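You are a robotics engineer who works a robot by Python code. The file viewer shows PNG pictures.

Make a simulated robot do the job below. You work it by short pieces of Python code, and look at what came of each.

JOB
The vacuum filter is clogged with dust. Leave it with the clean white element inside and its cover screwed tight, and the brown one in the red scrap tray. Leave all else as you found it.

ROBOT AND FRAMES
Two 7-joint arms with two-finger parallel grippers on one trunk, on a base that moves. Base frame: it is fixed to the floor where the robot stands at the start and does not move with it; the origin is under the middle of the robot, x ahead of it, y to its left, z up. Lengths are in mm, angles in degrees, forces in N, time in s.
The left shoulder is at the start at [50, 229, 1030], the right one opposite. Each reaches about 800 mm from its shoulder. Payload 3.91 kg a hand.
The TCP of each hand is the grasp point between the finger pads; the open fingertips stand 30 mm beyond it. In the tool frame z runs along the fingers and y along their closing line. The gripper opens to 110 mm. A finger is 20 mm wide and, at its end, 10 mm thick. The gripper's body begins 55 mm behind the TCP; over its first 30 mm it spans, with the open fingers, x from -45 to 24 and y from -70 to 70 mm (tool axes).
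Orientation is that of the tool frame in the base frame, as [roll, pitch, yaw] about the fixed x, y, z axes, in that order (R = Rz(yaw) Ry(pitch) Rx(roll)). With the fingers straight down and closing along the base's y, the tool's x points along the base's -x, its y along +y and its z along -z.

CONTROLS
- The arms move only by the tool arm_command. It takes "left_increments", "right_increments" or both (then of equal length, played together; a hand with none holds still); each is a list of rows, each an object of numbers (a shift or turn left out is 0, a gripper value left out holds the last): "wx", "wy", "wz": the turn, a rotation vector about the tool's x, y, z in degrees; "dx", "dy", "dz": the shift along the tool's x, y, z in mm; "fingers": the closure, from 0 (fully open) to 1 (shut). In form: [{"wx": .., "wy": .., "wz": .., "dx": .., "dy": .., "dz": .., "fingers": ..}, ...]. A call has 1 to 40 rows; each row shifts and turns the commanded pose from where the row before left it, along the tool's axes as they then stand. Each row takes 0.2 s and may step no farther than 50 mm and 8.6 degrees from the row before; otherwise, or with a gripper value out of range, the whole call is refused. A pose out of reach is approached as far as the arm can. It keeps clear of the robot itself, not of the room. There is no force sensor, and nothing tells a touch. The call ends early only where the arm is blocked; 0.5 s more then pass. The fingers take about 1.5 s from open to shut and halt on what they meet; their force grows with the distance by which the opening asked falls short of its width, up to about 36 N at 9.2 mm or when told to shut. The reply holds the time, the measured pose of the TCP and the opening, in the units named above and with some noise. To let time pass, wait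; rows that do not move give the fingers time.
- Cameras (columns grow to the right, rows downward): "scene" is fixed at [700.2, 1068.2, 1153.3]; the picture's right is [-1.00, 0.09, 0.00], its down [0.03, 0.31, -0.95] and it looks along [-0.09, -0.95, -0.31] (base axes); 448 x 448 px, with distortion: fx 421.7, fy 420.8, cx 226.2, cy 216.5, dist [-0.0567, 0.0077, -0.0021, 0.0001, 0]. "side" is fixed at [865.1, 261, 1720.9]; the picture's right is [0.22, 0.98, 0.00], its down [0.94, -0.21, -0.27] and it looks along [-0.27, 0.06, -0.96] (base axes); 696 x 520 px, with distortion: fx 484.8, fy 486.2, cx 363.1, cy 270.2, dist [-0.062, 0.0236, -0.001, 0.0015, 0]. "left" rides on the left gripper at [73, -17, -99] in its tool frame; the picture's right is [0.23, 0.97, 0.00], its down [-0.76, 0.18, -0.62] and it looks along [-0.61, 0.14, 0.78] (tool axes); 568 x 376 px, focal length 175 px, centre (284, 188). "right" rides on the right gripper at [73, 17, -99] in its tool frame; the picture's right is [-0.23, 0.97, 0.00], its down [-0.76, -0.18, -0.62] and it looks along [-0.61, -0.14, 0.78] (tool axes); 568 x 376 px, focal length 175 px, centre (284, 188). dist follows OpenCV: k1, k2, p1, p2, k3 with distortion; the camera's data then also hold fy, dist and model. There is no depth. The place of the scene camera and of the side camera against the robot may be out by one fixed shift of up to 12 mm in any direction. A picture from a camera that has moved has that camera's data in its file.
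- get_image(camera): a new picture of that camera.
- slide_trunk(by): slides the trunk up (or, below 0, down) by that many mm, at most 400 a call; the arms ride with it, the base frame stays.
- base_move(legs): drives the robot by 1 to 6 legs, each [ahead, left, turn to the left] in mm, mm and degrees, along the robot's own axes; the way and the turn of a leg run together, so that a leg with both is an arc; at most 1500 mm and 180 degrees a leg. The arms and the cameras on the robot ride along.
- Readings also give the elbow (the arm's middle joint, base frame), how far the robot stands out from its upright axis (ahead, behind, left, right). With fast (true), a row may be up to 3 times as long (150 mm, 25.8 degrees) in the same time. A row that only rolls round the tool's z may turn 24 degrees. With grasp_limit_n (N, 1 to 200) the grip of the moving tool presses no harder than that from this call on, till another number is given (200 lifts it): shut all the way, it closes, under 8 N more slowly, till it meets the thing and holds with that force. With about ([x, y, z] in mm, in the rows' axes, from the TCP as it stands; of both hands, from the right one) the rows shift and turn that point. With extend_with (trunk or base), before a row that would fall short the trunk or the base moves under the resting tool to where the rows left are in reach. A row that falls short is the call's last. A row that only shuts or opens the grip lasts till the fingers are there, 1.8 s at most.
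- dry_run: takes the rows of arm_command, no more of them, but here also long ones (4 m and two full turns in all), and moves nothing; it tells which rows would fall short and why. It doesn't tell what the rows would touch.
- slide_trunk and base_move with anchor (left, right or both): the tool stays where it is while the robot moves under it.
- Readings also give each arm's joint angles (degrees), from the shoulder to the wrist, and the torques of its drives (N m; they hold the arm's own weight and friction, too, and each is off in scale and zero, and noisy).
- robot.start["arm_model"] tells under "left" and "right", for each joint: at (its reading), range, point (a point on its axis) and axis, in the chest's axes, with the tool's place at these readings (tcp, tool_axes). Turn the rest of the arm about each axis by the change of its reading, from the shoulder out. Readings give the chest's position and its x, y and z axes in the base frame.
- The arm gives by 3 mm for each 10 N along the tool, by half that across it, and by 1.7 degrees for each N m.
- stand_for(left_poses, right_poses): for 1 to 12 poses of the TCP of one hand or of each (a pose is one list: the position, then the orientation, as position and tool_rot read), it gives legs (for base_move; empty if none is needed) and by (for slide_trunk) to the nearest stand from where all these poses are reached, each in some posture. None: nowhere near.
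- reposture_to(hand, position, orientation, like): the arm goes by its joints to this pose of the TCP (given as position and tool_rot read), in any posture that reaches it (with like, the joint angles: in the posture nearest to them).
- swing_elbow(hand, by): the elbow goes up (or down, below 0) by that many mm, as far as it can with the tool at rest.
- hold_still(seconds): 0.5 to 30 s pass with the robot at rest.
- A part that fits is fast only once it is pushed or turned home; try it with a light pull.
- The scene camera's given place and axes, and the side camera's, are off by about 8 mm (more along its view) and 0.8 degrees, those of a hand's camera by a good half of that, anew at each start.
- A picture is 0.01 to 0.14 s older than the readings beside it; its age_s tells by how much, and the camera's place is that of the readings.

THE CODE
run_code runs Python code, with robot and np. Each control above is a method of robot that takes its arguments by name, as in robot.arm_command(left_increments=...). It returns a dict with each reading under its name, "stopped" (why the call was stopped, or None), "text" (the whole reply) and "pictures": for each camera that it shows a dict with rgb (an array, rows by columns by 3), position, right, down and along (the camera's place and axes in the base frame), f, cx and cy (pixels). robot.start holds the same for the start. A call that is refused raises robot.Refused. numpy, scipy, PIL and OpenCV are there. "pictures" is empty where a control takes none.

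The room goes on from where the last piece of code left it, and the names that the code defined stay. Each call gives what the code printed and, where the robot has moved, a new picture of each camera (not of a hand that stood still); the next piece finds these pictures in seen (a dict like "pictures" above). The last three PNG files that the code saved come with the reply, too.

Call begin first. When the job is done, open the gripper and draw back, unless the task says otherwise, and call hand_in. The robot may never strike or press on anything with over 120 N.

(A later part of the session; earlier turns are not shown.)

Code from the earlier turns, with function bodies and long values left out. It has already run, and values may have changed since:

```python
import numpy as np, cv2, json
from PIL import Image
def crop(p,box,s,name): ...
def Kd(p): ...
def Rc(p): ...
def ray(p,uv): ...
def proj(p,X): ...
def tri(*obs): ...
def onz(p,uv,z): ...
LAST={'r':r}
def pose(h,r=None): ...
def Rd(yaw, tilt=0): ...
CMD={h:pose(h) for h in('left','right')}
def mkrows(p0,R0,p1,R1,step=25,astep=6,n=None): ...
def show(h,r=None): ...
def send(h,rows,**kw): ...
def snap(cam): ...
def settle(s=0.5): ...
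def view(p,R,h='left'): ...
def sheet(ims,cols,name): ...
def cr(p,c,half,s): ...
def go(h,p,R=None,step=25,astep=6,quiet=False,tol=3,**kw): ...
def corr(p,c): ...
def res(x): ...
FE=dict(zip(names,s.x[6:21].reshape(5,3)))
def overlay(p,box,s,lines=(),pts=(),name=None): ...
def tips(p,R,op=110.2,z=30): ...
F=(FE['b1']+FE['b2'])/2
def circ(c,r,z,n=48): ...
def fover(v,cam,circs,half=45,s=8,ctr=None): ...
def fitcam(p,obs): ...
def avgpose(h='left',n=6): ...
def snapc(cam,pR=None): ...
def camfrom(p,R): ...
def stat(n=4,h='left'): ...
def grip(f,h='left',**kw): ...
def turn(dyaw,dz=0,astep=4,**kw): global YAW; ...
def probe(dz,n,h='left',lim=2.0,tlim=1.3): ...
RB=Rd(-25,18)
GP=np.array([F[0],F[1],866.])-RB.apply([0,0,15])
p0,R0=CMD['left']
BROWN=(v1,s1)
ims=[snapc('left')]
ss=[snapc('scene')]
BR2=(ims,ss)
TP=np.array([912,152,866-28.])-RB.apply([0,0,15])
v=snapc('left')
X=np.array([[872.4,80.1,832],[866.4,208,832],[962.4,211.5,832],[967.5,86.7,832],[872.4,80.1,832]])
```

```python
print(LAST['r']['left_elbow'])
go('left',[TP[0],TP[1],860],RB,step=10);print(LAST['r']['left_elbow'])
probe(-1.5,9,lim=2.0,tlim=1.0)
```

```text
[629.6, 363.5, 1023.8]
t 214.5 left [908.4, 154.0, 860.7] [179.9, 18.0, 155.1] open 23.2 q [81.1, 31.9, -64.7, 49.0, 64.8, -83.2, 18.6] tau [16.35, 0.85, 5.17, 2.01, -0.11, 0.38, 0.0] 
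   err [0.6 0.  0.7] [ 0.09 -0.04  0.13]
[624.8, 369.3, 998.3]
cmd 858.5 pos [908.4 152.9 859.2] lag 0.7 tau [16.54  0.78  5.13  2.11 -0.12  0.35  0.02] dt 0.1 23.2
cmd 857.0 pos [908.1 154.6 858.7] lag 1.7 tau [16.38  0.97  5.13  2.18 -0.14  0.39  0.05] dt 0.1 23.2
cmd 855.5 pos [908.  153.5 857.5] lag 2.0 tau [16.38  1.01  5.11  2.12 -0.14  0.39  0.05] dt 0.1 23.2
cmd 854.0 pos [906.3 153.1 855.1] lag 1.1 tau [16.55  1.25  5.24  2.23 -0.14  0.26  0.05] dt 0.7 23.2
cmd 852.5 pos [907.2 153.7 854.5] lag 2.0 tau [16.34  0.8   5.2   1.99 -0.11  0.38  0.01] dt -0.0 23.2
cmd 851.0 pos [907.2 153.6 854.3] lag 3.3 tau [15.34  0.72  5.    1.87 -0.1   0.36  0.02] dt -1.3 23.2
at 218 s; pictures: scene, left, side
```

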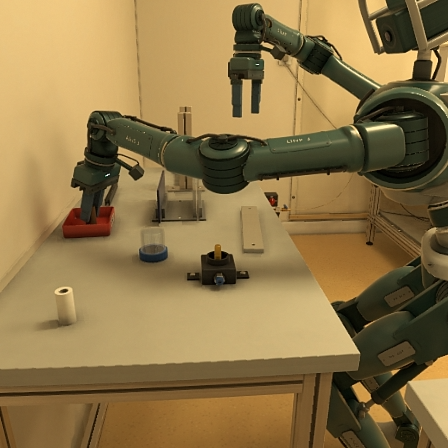

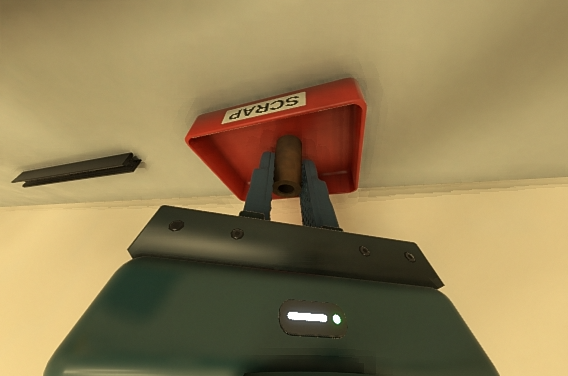

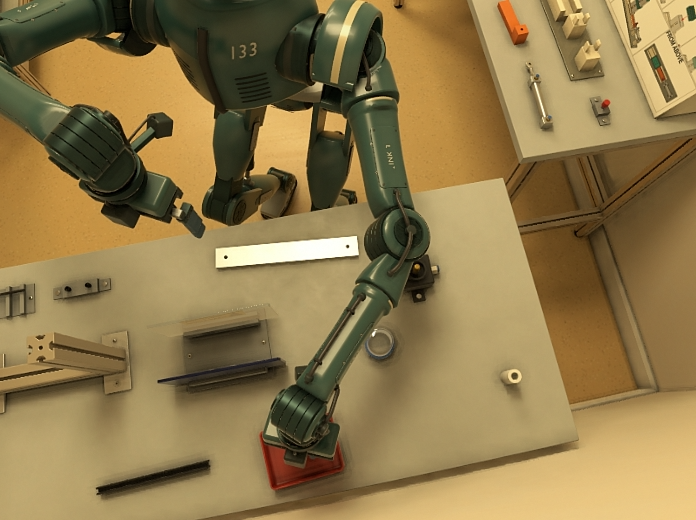

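```python
go('left',[TP[0],TP[1],852.3],RB,quiet=True,tol=4)
grip(0.6)
go('left',[TP[0],TP[1],965],RB,step=12)
v=snapc('left');Image.fromarray(cr(v,(288,110),80,5)[0]).save('a.png')
RW=Rd(0,18)
WP=np.array([FE['w'][0],FE['w'][1],835.])-RW.apply([0,0,15])
go('left',[850,400,965],Rd(-10,18))
go('left',WP+[0,0,110],RW)
WV=[snapc('left')]
go('left',WP+[0,0,55],RW)
WV.append(snapc('left'))
C=[(circ(FE['w'],12,848),'yellow'),(circ(FE['w'],12,800.5),'red')]
sheet([fover(v,v,C,half=45,s=8,ctr=[FE['w'][0],FE['w'][1],825]) for v in WV],2,'b.png')
```

```text
t 221.3 left [908.7, 154.4, 965.6] [179.9, 17.8, 155.1] open 44.1 q [93.2, 28.6, -64.9, 42.1, 66.6, -92.4, 15.0] tau [17.24, -0.6, 4.33, 1.8, -0.14, 0.27, 0.0] 
   err [0.9 0.4 0.6] [0.17 0.14 0.13]
t 224.0 left [849.8, 400.6, 965.6] [-180.0, 18.2, 170.0] open 44.1 q [84.1, 71.0, -59.9, 81.4, 75.4, -97.8, 26.1] tau [10.55, 1.14, 6.69, 0.55, -0.16, 0.18, -0.02] 
   err [-0.2  0.6  0.6] [-0.03 -0.2   0.  ]
t 225.6 left [867.9, 538.2, 960.0] [179.8, 17.9, -180.0] open 44.1 q [82.4, 78.6, -57.4, 67.4, 73.4, -95.2, 14.8] tau [8.02, 1.18, 6.17, 1.68, -0.17, 0.38, 0.04] 
   err [ 0.2 -0.6  0.7] [0.19 0.1  0.06]
t 226.7 left [868.9, 538.5, 904.3] [179.8, 18.0, 179.9] open 44.1 q [73.9, 81.7, -59.7, 70.9, 77.4, -85.7, 17.3] tau [7.61, 3.98, 6.45, 1.07, 0.01, 0.37, 0.05] 
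   err [ 1.2 -0.3  0. ] [ 0.19 -0.   -0.04]
at 227 s; pictures: scene, left, side, a.png, b.png
```

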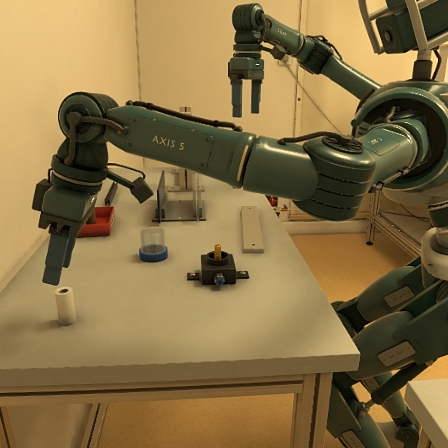

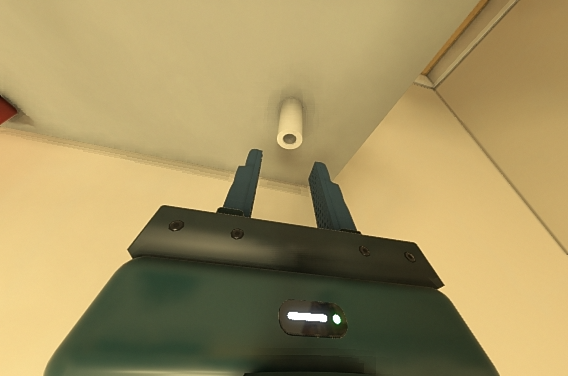

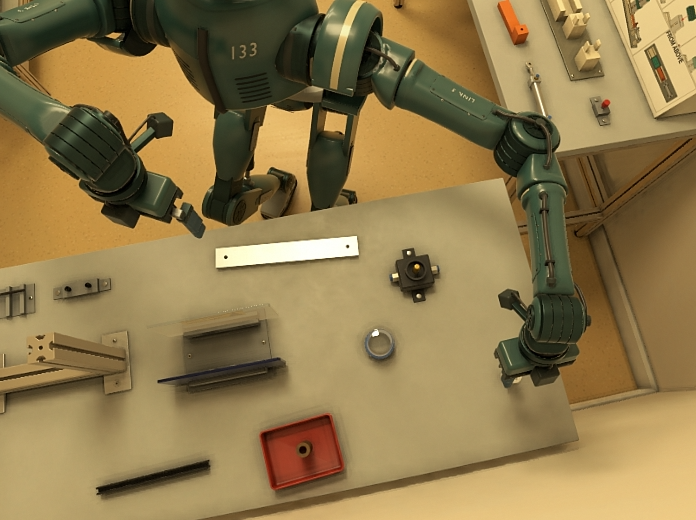

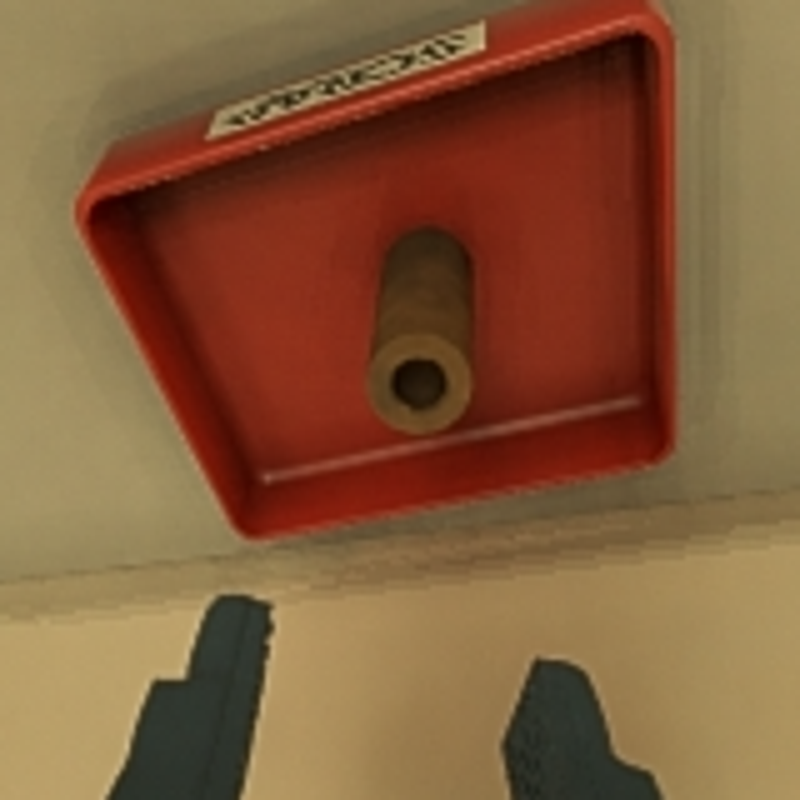

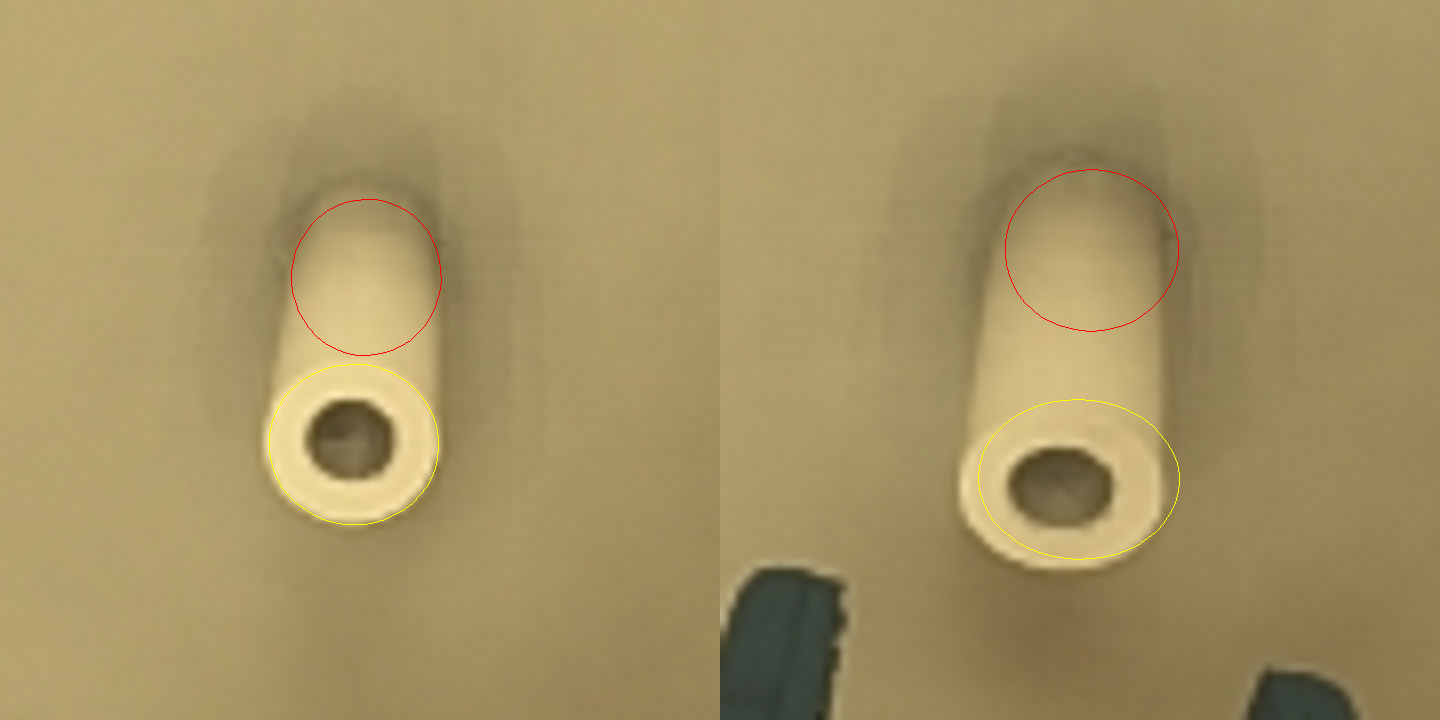

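```python
print(LAST['r']['left_elbow'])
go('left',WP+[0,-1,0],RW,step=10);print(LAST['r']['left_elbow'])
v=snapc('left');s1=snapc('scene')
sheet([cr(BROWN[0],(288,165),45,7)[0],cr(v,(288,165),45,7)[0],cr(s1,(64,290),45,7)[0]],3,'a.png')
```

```text
[523.4, 607.0, 1020.9]
t 228.3 left [867.6, 536.8, 851.6] [179.8, 17.8, 179.9] open 44.1 q [66.6, 82.8, -62.4, 72.1, 80.0, -76.3, 18.9] tau [7.83, 5.49, 6.94, 0.54, -0.08, 0.26, -0.01] 
   err [-0.1 -1.   2.3] [ 0.19  0.2  -0.04]
[517.9, 613.9, 1015.6]
at 228 s; pictures: scene, left, side, a.png
```

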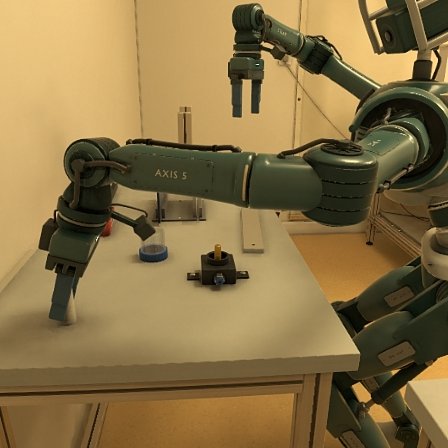

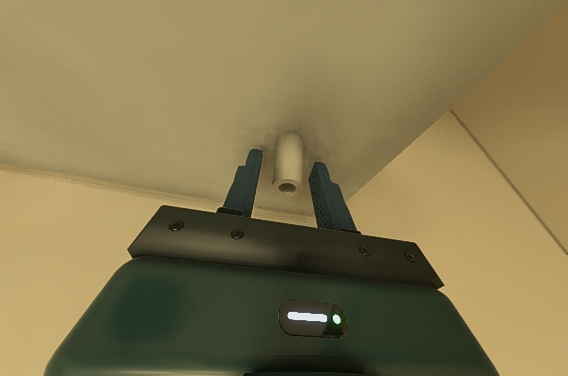

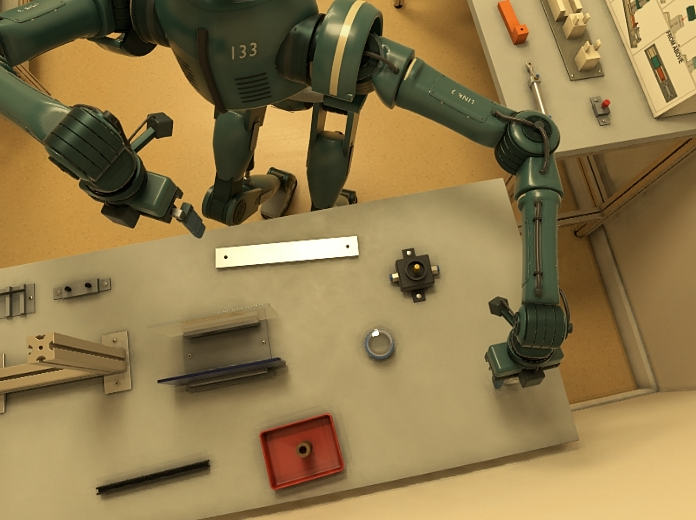

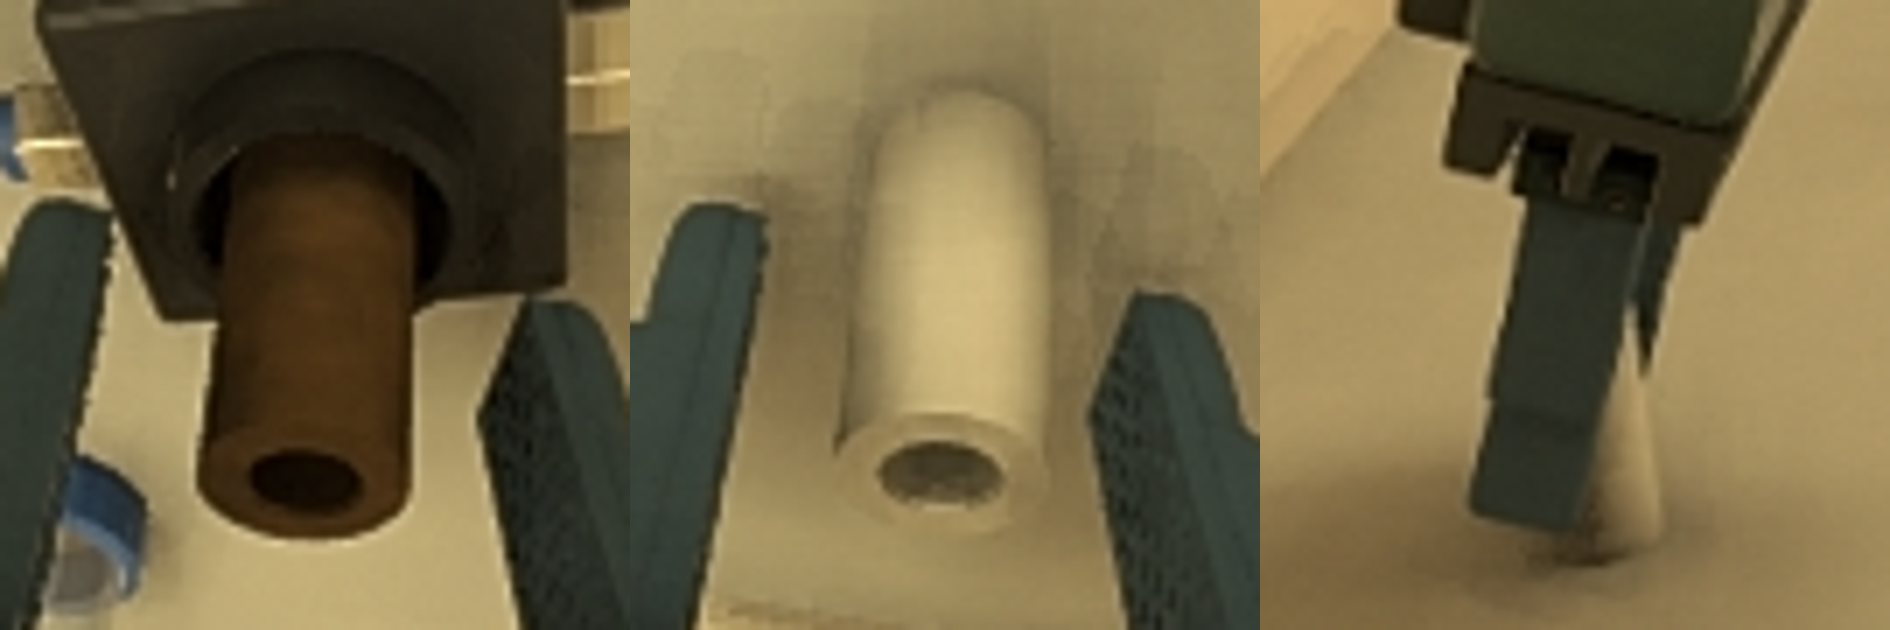

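```python
go('left',WP+[-1,-0.7,-0.5],RW,quiet=True)
grip(1.0,grasp_limit_n=18);show('left')
WG=[snapc('left')];pW=pose('left')
go('left',WP+[-1,-0.7,20],RW,step=5)
go('left',WP+[-1,-0.7,110],RW,step=15)
WG.append(snapc('left'))
GW=np.array([F[0],F[1],866.])-RW.apply([0,0,15])
p0,R0=CMD['left']
print(robot.dry_run(left_increments=mkrows(p0,R0,GW+[0,0,80],RW,n=8)+mkrows(GW+[0,0,80],RW,GW-[0,0,5],RW,n=4))['text'])
sheet([cr(BR2[0][1],(288,165),45,7)[0]]+[cr(v,(288,165),45,7)[0] for v in WG],3,'a.png')
```

```text
t 230.3 left [866.8, 538.0, 849.5] [179.9, 18.0, 179.9] open 23.1 q [66.5, 83.0, -62.5, 72.5, 80.1, -76.2, 19.1] tau [7.77, 5.15, 6.91, 0.42, -0.1, 0.3, 0.02] 
t 231.6 left [865.9, 537.5, 870.8] [179.8, 18.1, 179.9] open 23.0 q [68.6, 82.9, -60.8, 72.3, 79.2, -79.8, 18.6] tau [8.14, 4.23, 6.99, 0.32, -0.15, 0.24, -0.01] 
   err [-0.8 -0.6  1.5] [ 0.19 -0.1  -0.04]
t 233.2 left [865.2, 536.8, 962.1] [179.8, 17.9, 180.0] open 23.0 q [79.3, 79.1, -54.6, 68.9, 73.2, -95.1, 15.5] tau [7.89, 2.8, 6.22, 1.61, -0.15, 0.37, 0.07] 
   err [-1.5 -1.3  2.8] [0.19 0.1  0.06]
t: 233.2
left_position: [865.2, 536.8, 962.1]
left_tool_rot: [179.8, 17.9, 180.0]
left_opening: 23.0
left_joint angles: [79.3, 79.1, -54.6, 68.9, 73.2, -95.1, 15.5]
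left_joint torques: [7.89, 2.8, 6.22, 1.61, -0.15, 0.37, 0.07]
left_elbow: [532.5, 596.4, 1031.3]
right_position: [541.7, 30.2, 1070.0]
right_tool_rot: [179.9, 0.0, 150.2]
right_opening: 110.2
right_joint angles: [120.1, 5.0, -87.6, 75.7, -61.7, 101.6, -105.7]
right_joint torques: [18.0, 1.74, 5.38, -2.77, 0.06, -0.03, -0.07]
right_elbow: [320.7, -161.1, 1193.0]
left joints allow a turn about the tool's z of: [180.0, -150.0]
trunk travel left (down, up): [-250.0, 253.0]
robot x, y, heading: [160.5, 203.4, -30.0]
stands out: [476.0, 295.0, 694.0, 295.0]
chest position: [160.4, 202.2, 1033.9]
chest axes: [[0.8667, -0.4987, 0.0], [0.4987, 0.8667, 0.0001], [0.0, -0.0001, 1.0]]
Traceback (most recent call last):
  File "code35", line 6, in <module>
    go('left',WP+[-1,-0.7,110],RW,step=15)
    ~~^^^^^^^^^^^^^^^^^^^^^^^^^^^^^^^^^^^^
  File "code9", line 10, in go
    print(r['text']);CMD[h]=pose(h);raise RuntimeError('off target %s %s'%(e.round(1),ea.round(1)))
                                    ^^^^^^^^^^^^^^^^^^^^^^^^^^^^^^^^^^^^^^^^^^^^^^^^^^^^^^^^^^^^^^^
RuntimeError: off target [-1.5 -1.3  2.8] [0.2 0.1 0.1]
at 233 s; pictures: scene, left, side
```

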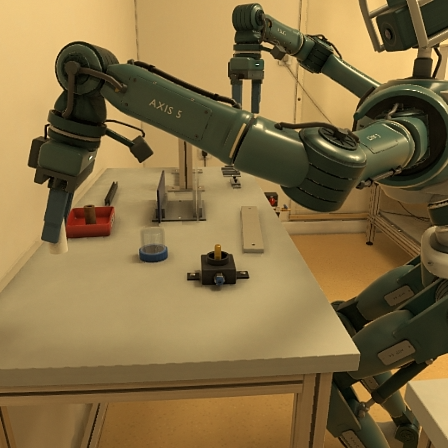

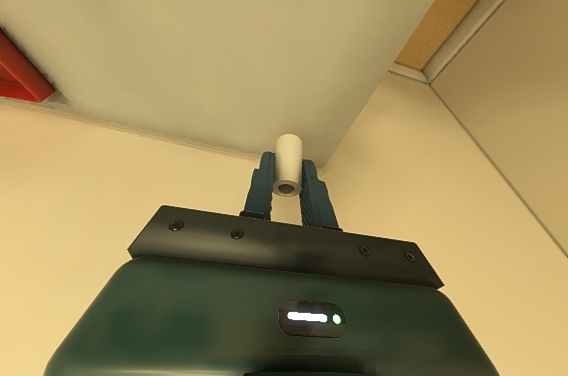

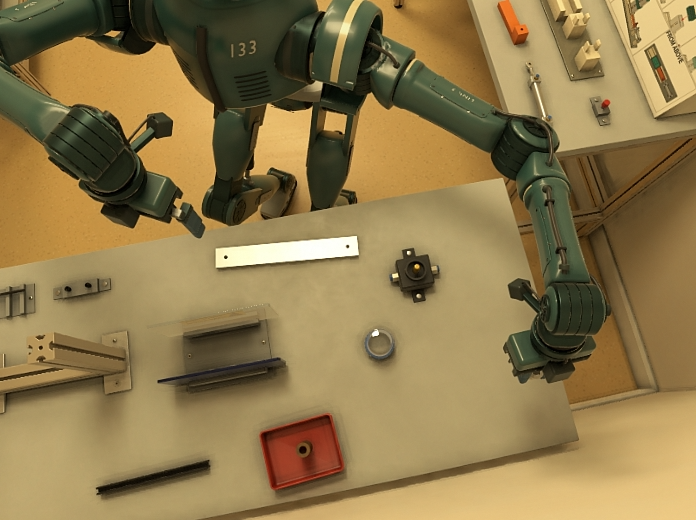

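```python
WG.append(snapc('left'))
p0,R0=CMD['left']
print(robot.dry_run(left_increments=mkrows(p0,R0,GP+[0,0,80],RB,n=8)+mkrows(GP+[0,0,80],RB,GP-[0,0,5],RB,n=4))['text'])
go('left',GP+[0,0,90],RB,step=15,tol=4);print(LAST['r']['left_elbow'])
go('left',GP+[0,0,45],RB,step=10,tol=4);print(LAST['r']['left_elbow'])
v=snapc('left');s1=snapc('scene')
sheet([cr(BR2[0][0],(288,150),50,7)[0],cr(v,(288,150),50,7)[0],cr(BR2[1][0],(218,240),25,14)[0],cr(s1,(218,240),25,14)[0]],2,'a.png')
```

```text
every row is in reach
t 237.2 left [639.3, 419.5, 969.1] [-179.9, 18.4, 155.3] open 23.0 q [83.9, 105.2, -58.9, 128.7, 98.2, -92.7, 30.3] tau [2.85, 0.56, 5.94, -1.65, -0.07, 0.2, -0.01] 
   err [ 0.4  1.9 -1.2] [-0.25 -0.32  0.27]
[415.6, 668.3, 1048.7]
t 238.6 left [640.5, 418.2, 923.6] [-179.9, 18.2, 155.4] open 23.0 q [80.1, 108.4, -65.7, 131.7, 93.4, -83.1, 29.9] tau [1.89, 2.02, 5.86, -0.96, -0.18, 0.35, -0.01] 
   err [ 1.6  0.6 -1.7] [-0.17 -0.14  0.37]
[400.0, 674.7, 1052.8]
at 239 s; pictures: scene, left, side, a.png
```

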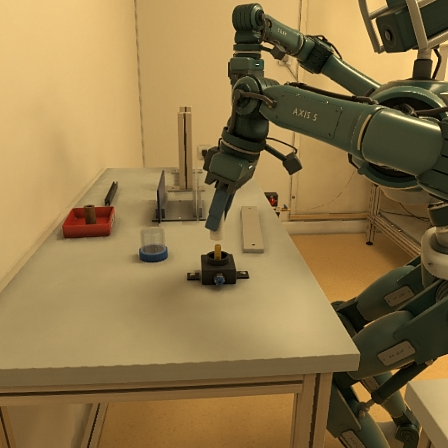

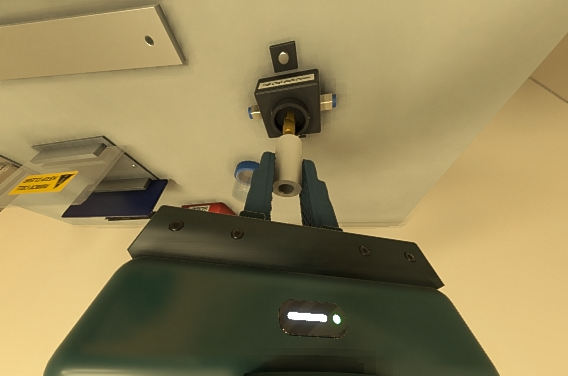

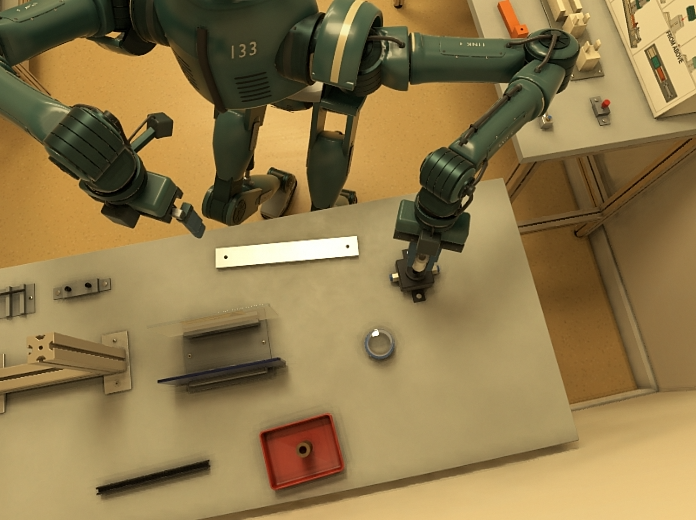

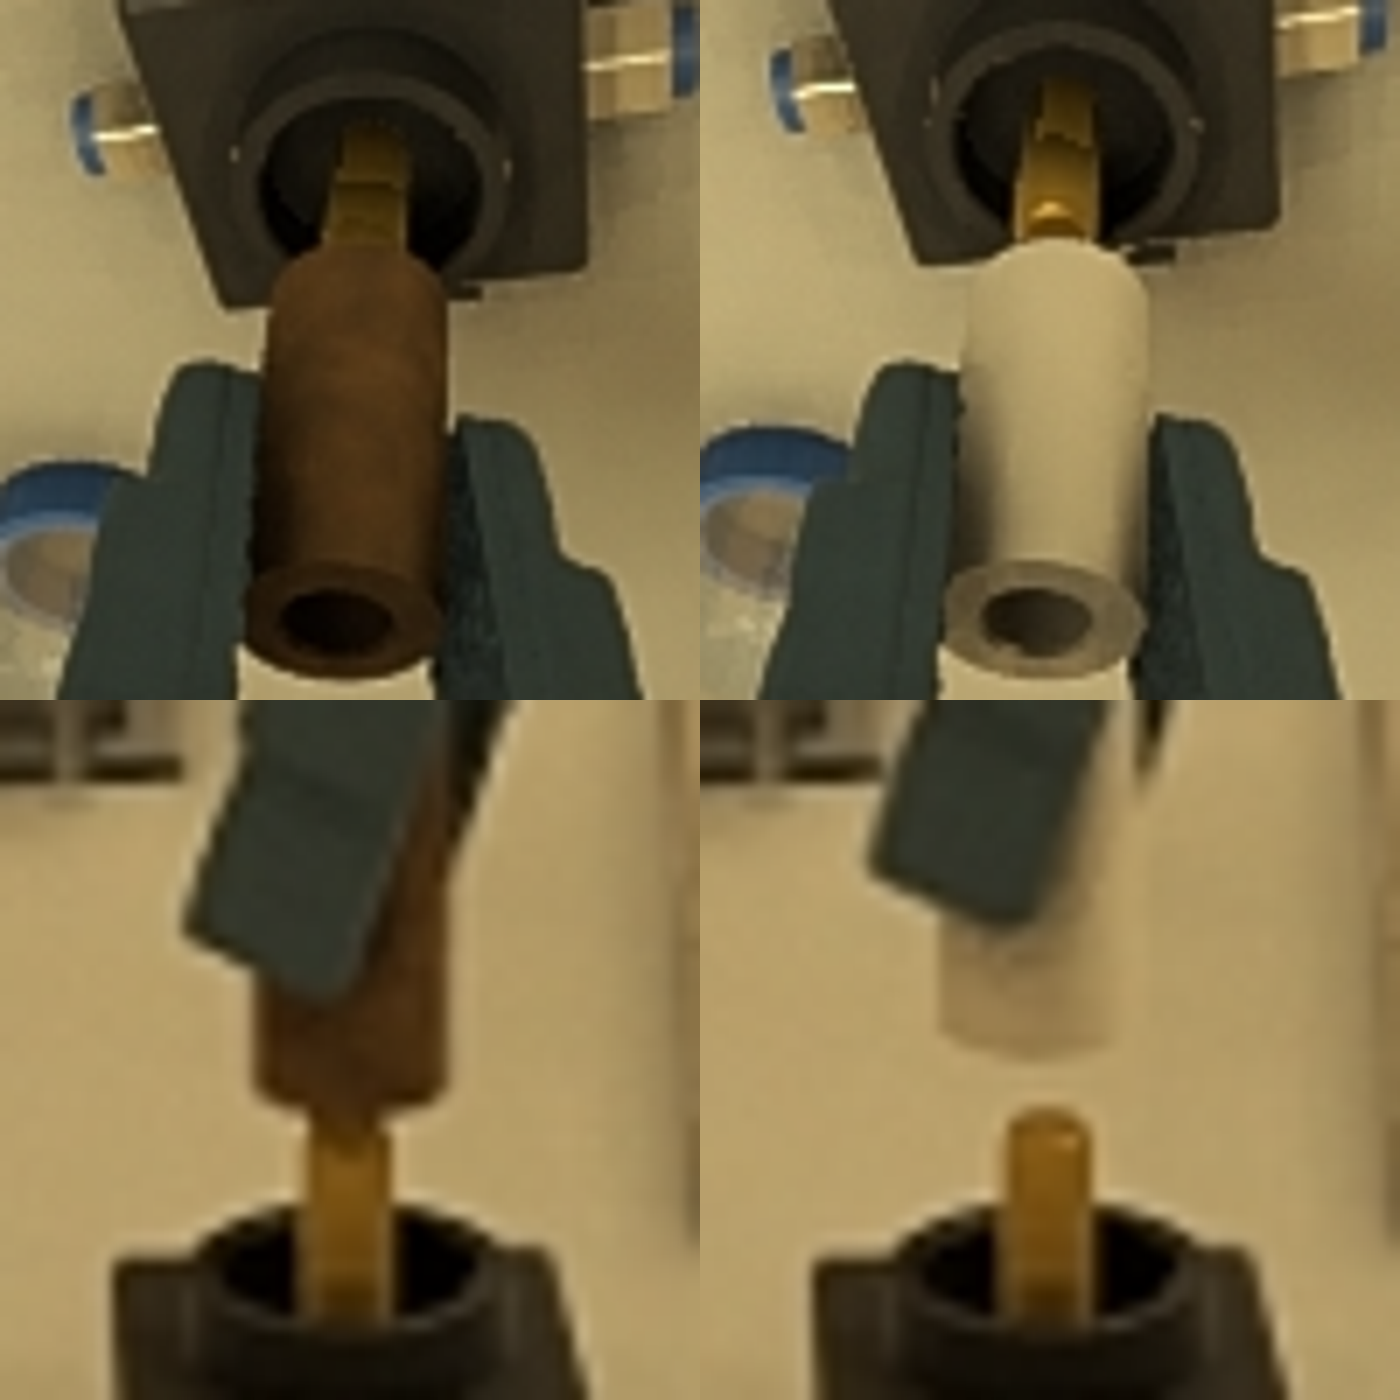

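```python
def rel(d,h='left',**kw):
    p0,R0=CMD[h];return go(h,p0+np.array(d,float),R0,tol=99,**kw)
rel([-2.3,0,-7.5],step=4)
def cmp_():
    settle()
    v=snapc('left');s1=snapc('scene')
    a=cr(BR2[0][0],(288,120),50,7)[0];b=cr(v,(288,120),50,7)[0];c=cr(BR2[1][0],(218,240),25,14)[0];d=cr(s1,(218,240),25,14)[0]
    sheet([a,b,c,d],2,'a.png')
    g=lambda p:cv2.cvtColor(p['rgb'],cv2.COLOR_RGB2GRAY).astype(np.float32)
    def reg(A,B,box):
        x0,y0,x1,y1=box;m=8
        t=cv2.resize(g(A)[y0:y1,x0:x1],None,fx=8,fy=8,interpolation=cv2.INTER_CUBIC)
        s=cv2.resize(g(B)[y0-m:y1+m,x0-m:x1+m],None,fx=8,fy=8,interpolation=cv2.INTER_CUBIC)
        r=cv2.matchTemplate(s,t,cv2.TM_CCOEFF_NORMED);_,mx,_,l=cv2.minMaxLoc(r);return np.array(l)/8-m,round(mx,2)
    print('hand: body',reg(BR2[0][0],v,(245,70,340,132)),'scene: finger',reg(BR2[1][0],s1,(203,210,213,234)),'body',reg(BR2[1][0],s1,(190,255,250,290)))
    return v,s1
v,s1=cmp_()
```

```text
t 239.2 left [637.7, 418.7, 916.1] [-179.8, 18.3, 155.4] open 23.0 q [79.6, 109.2, -66.9, 132.6, 92.6, -81.5, 30.1] tau [1.86, 2.08, 5.91, -0.87, -0.19, 0.33, 0.05] 
   err [ 1.1  1.1 -1.7] [-0.3  -0.19  0.34]
hand: body (array([-0.875, -0.125]), 0.99) scene: finger (array([ 0.375, -0.25 ]), 0.98) body (array([0., 0.]), 1.0)
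at 240 s; pictures: scene, left, side, a.png
```

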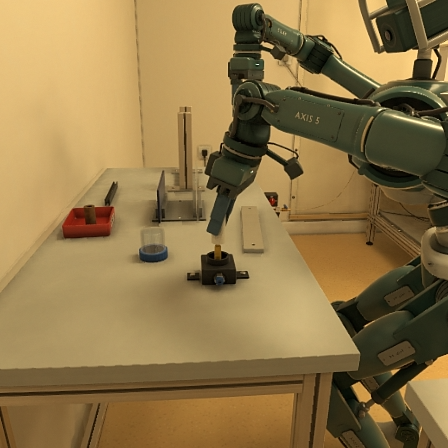

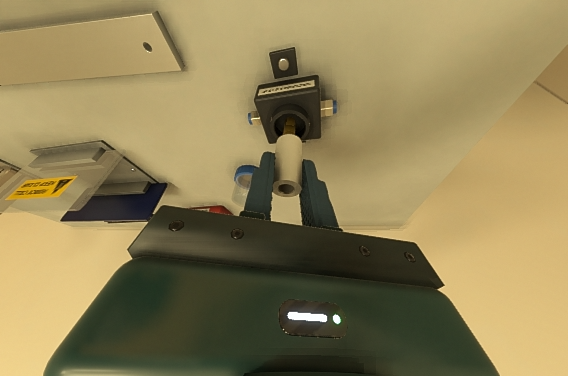

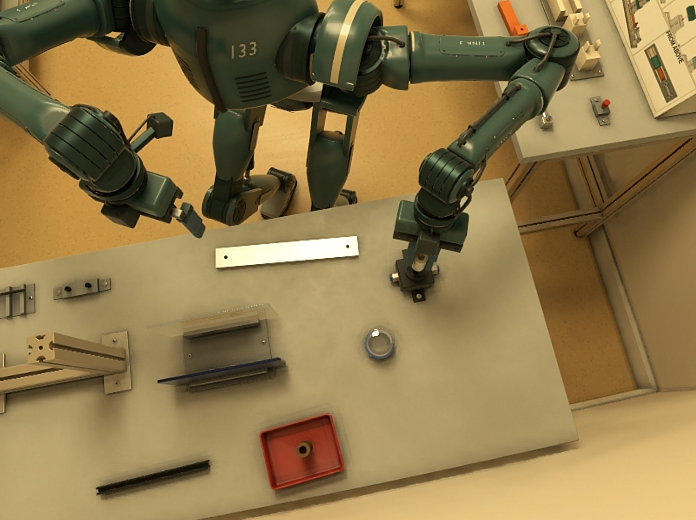

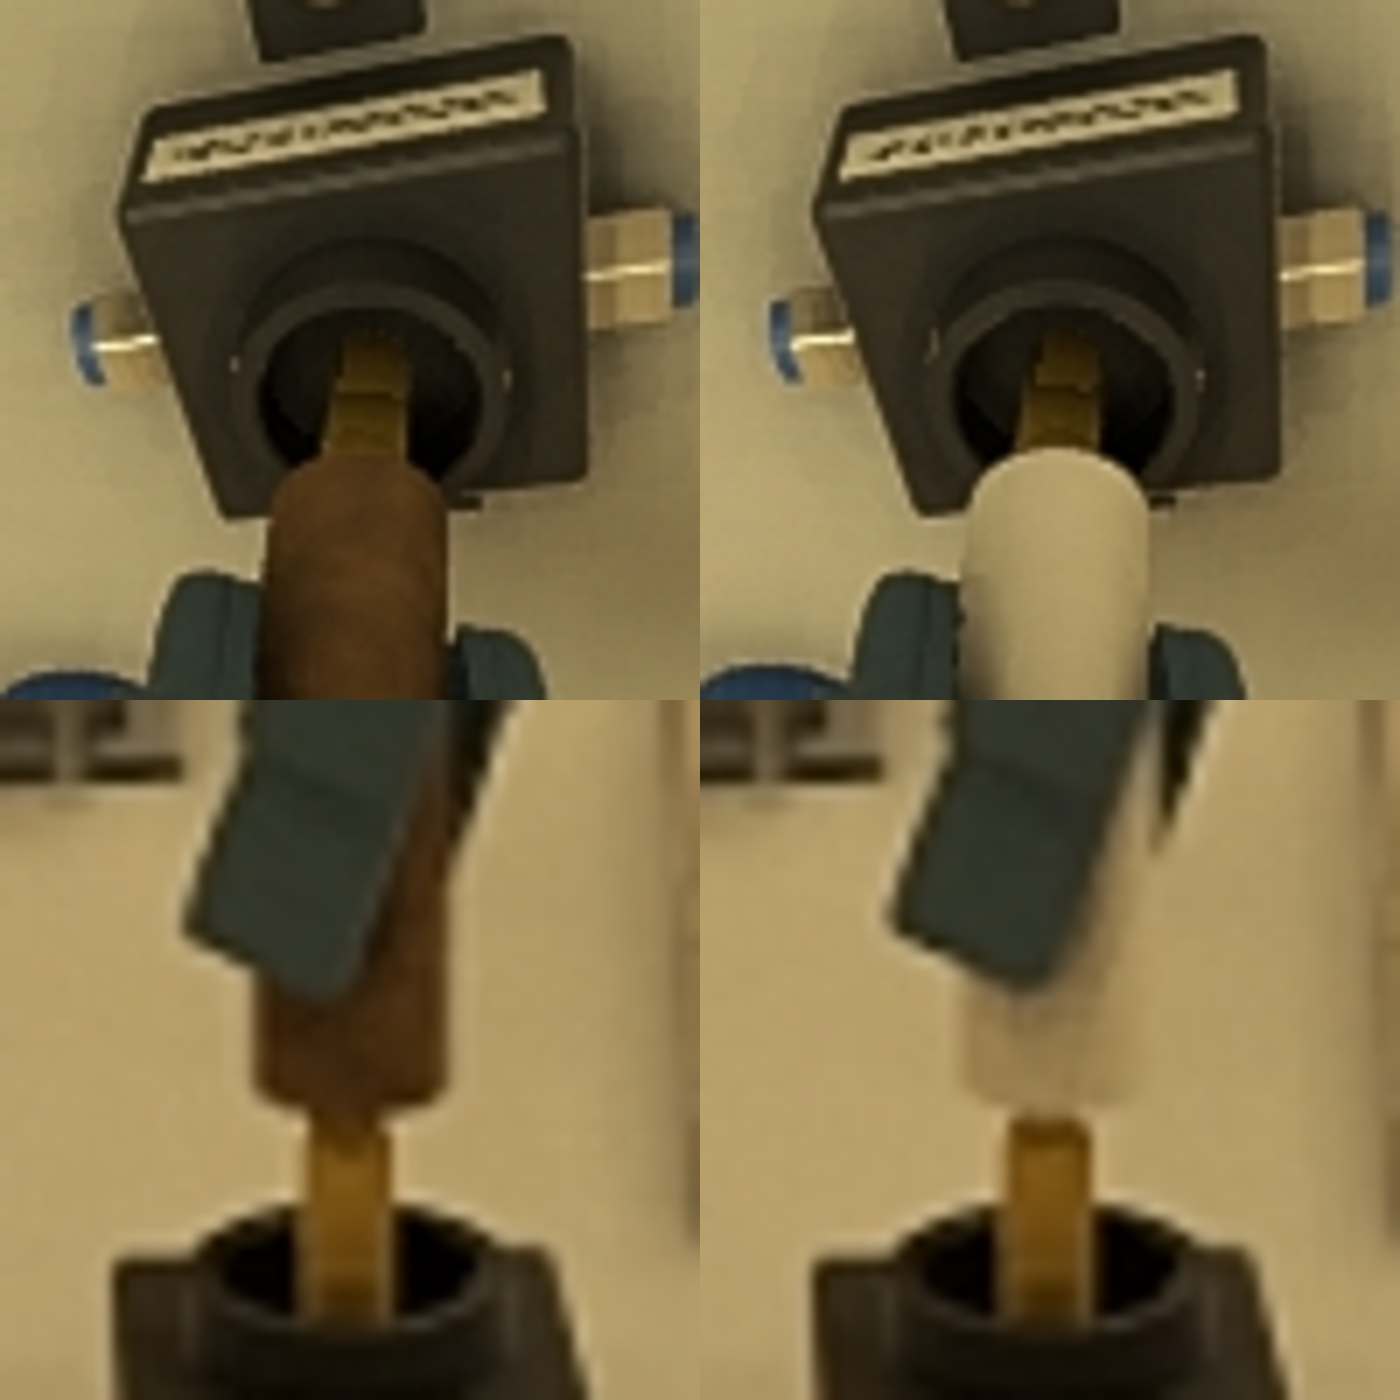

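```python
rel([0.6,-0.9,0])
v,s1=cmp_()
hit=probe(-2,10,lim=1.0,tlim=0.9)
v=snapc('left');s1=snapc('scene')
sheet([cr(v,(288,150),50,7)[0],cr(s1,(218,245),25,14)[0]],2,'b.png')
```

```text
t 240.1 left [637.2, 417.4, 917.1] [-179.8, 18.3, 155.4] open 23.0 q [79.6, 109.0, -66.8, 132.6, 92.5, -81.5, 30.3] tau [1.7, 1.31, 6.24, -0.76, -0.25, 0.2, 0.07] 
   err [ 0.   0.7 -0.7] [-0.3  -0.19  0.34]
hand: body (array([ 0.125, -0.25 ]), 0.99) scene: finger (array([ 0.375, -0.375]), 0.98) body (array([0., 0.]), 1.0)
cmd 915.8 pos [637.6 418.6 914.5] lag -1.3 tau [ 1.86  2.07  5.93 -0.77 -0.22  0.36  0.06] dt 0.1 23.0
cmd 913.8 pos [638.9 417.  912.8] lag -1.0 tau [ 1.86  2.18  5.86 -0.67 -0.22  0.35  0.06] dt 0.2 23.0
cmd 911.8 pos [638.8 417.4 910.5] lag -1.3 tau [ 1.86  2.21  5.88 -0.69 -0.21  0.33  0.04] dt 0.2 23.0
cmd 909.8 pos [638.7 417.6 908.3] lag -1.5 tau [ 1.9   2.23  5.87 -0.72 -0.21  0.35  0.04] dt 0.3 23.0
cmd 907.8 pos [639.3 417.6 907.1] lag -0.7 tau [ 1.68  2.28  5.7  -0.63 -0.05  0.24  0.02] dt -0.1 23.0
cmd 905.8 pos [638.7 418.  904.2] lag -1.6 tau [ 1.79  2.24  5.91 -0.74 -0.15  0.29  0.03] dt 0.2 23.0
cmd 903.8 pos [638.6 419.5 901.2] lag -2.6 tau [ 1.81  2.36  5.89 -0.63 -0.21  0.35  0.04] dt 0.3 23.0
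cmd 901.8 pos [638.4 417.8 900.5] lag -1.3 tau [ 1.67  2.29  5.71 -0.67 -0.26  0.37  0.06] dt -0.1 23.0
cmd 899.8 pos [638.6 418.1 899.7] lag -0.1 tau [ 1.79  1.93  5.78 -0.27  0.02  0.45  0.04] dt -0.2 23.0
cmd 897.8 pos [638.  417.4 896.5] lag -1.3 tau [ 1.72  2.32  5.85 -0.49 -0.12  0.38  0.08] dt 0.1 23.0
at 246 s; pictures: scene, left, side, a.png, b.png
```

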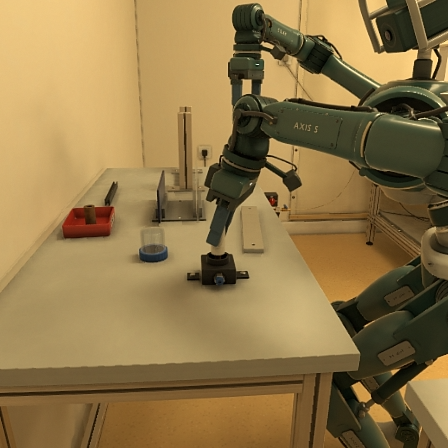

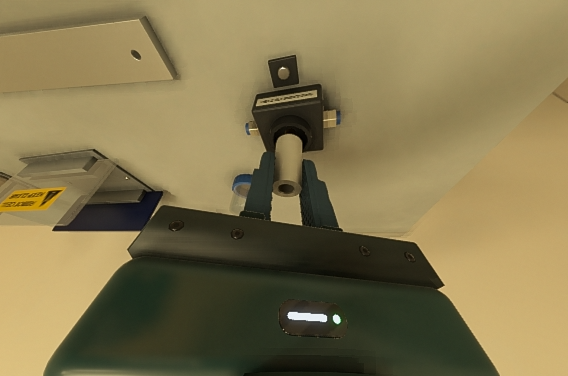

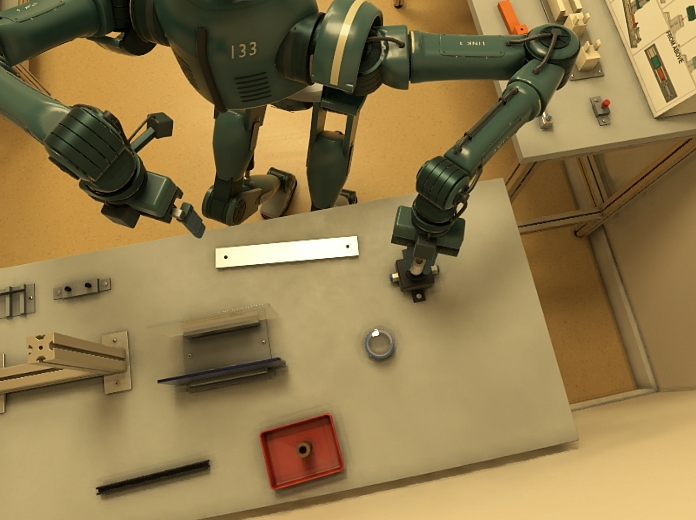

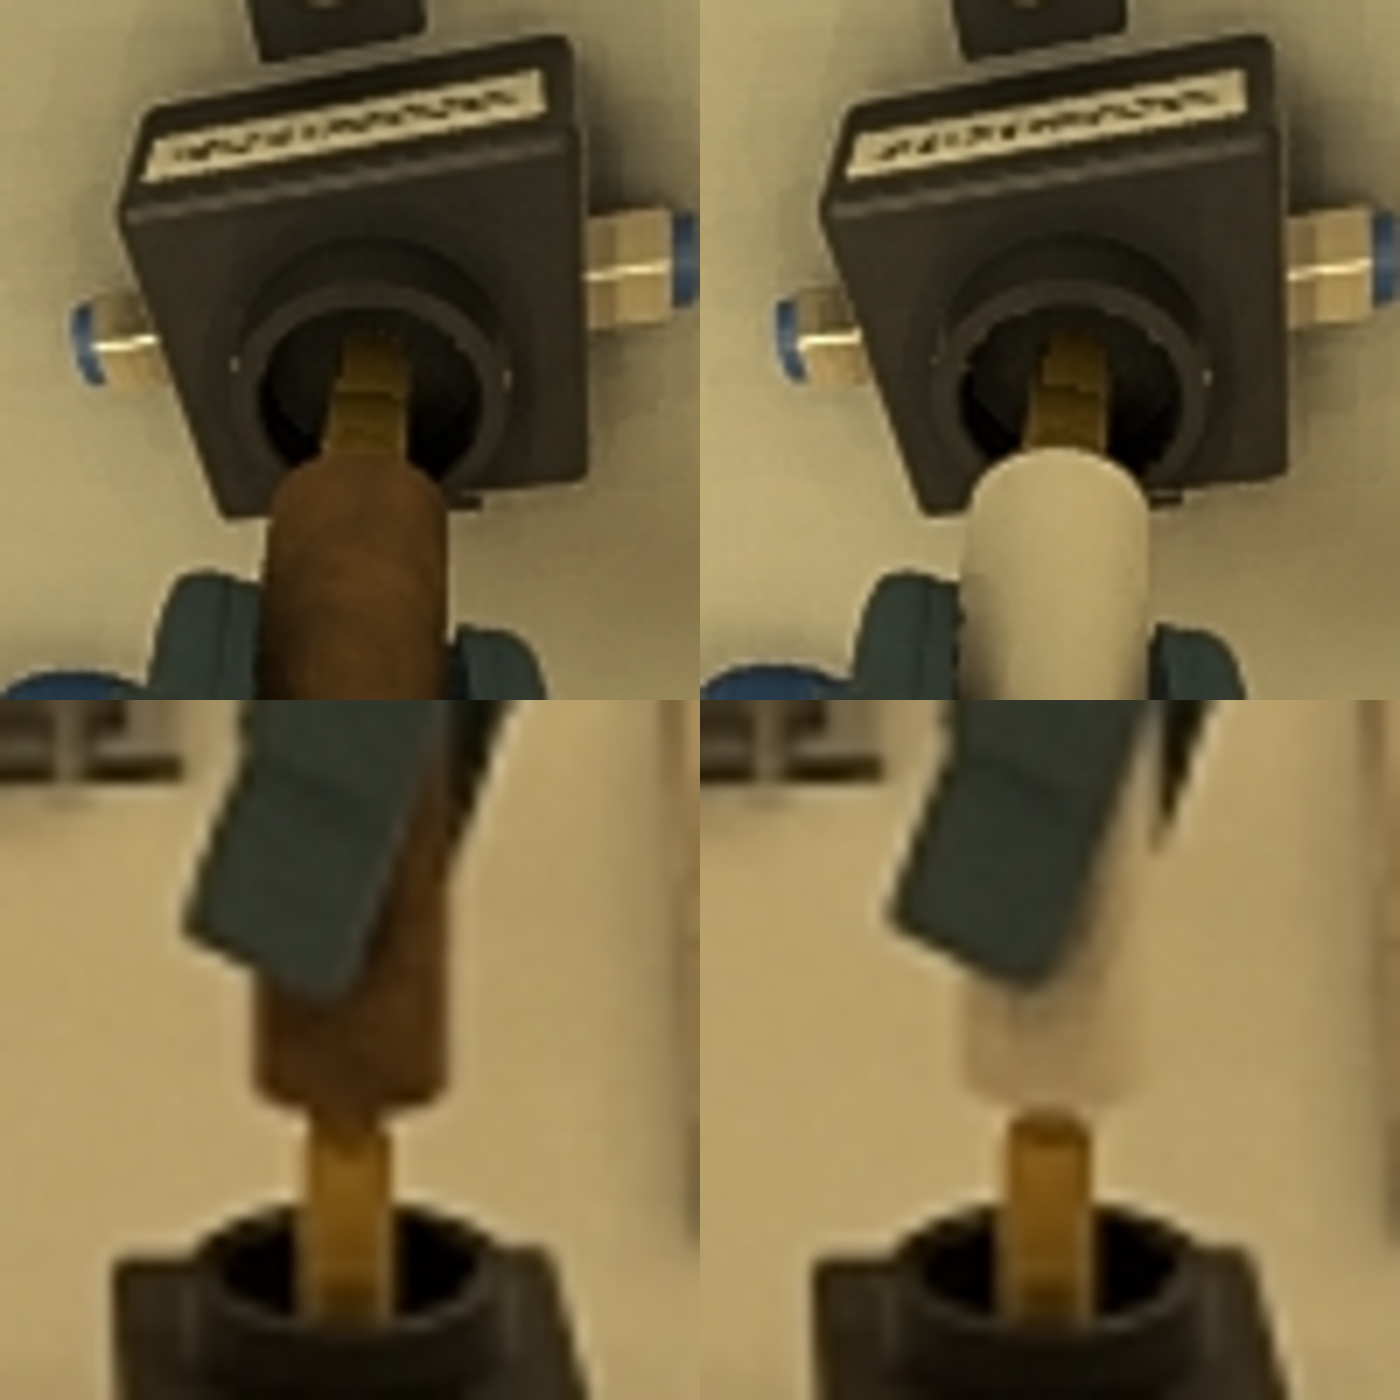

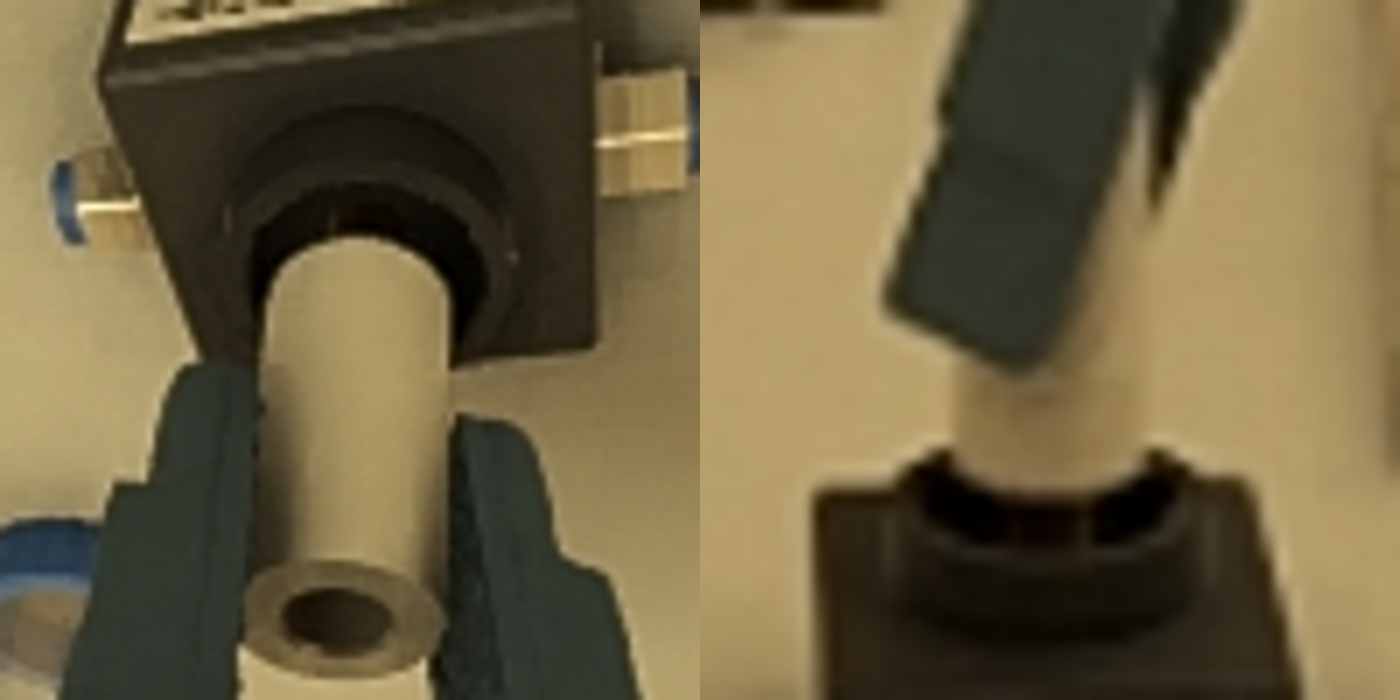

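```python
hit=probe(-2,12,lim=1.0,tlim=0.9)
v=snapc('left');s1=snapc('scene')
sheet([cr(BROWN[0],(288,150),50,7)[0],cr(v,(288,150),50,7)[0],cr(BROWN[1],(218,245),25,14)[0],cr(s1,(218,245),25,14)[0]],2,'b.png')
```

```text
cmd 895.8 pos [639.1 417.7 895.6] lag -0.2 tau [ 1.81  2.4   5.88 -0.41 -0.15  0.35  0.06] dt 0.2 23.0
cmd 893.8 pos [638.9 417.3 891.4] lag -2.4 tau [ 1.84  2.47  5.88 -0.47 -0.18  0.35  0.04] dt 0.3 23.0
cmd 891.8 pos [638.3 417.9 889.8] lag -2.0 tau [ 1.83  2.57  5.91 -0.45 -0.22  0.33  0.06] dt 0.4 23.0
cmd 889.8 pos [637.5 418.4 888.7] lag -1.1 tau [ 1.7   2.36  5.74 -0.62 -0.25  0.36  0.04] dt -0.1 23.0
cmd 887.8 pos [637.9 417.6 885.8] lag -2.0 tau [ 1.79  2.58  5.95 -0.4  -0.23  0.34  0.05] dt 0.4 23.0
cmd 885.8 pos [639.4 418.4 885.6] lag -0.2 tau [ 1.8   2.61  5.91 -0.36 -0.23  0.34  0.06] dt 0.4 23.0
cmd 883.8 pos [638.3 416.3 881.6] lag -2.2 tau [ 1.83  2.53  5.89 -0.38 -0.24  0.34  0.05] dt 0.4 23.0
cmd 881.8 pos [638.7 416.8 880.7] lag -1.1 tau [ 1.81  2.64  5.96 -0.37 -0.24  0.35  0.05] dt 0.5 23.0
cmd 879.8 pos [638.7 416.7 880.6] lag 0.8 tau [ 0.51  2.44  4.31 -0.21 -0.16  0.21  0.09] dt -2.6 23.0
cmd 877.8 pos [638.6 416.7 880.6] lag 2.8 tau [-0.59  2.13  2.84 -0.24 -0.07  0.09  0.06] dt -5.5 23.0
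at 251 s; pictures: scene, left, side, b.png
```

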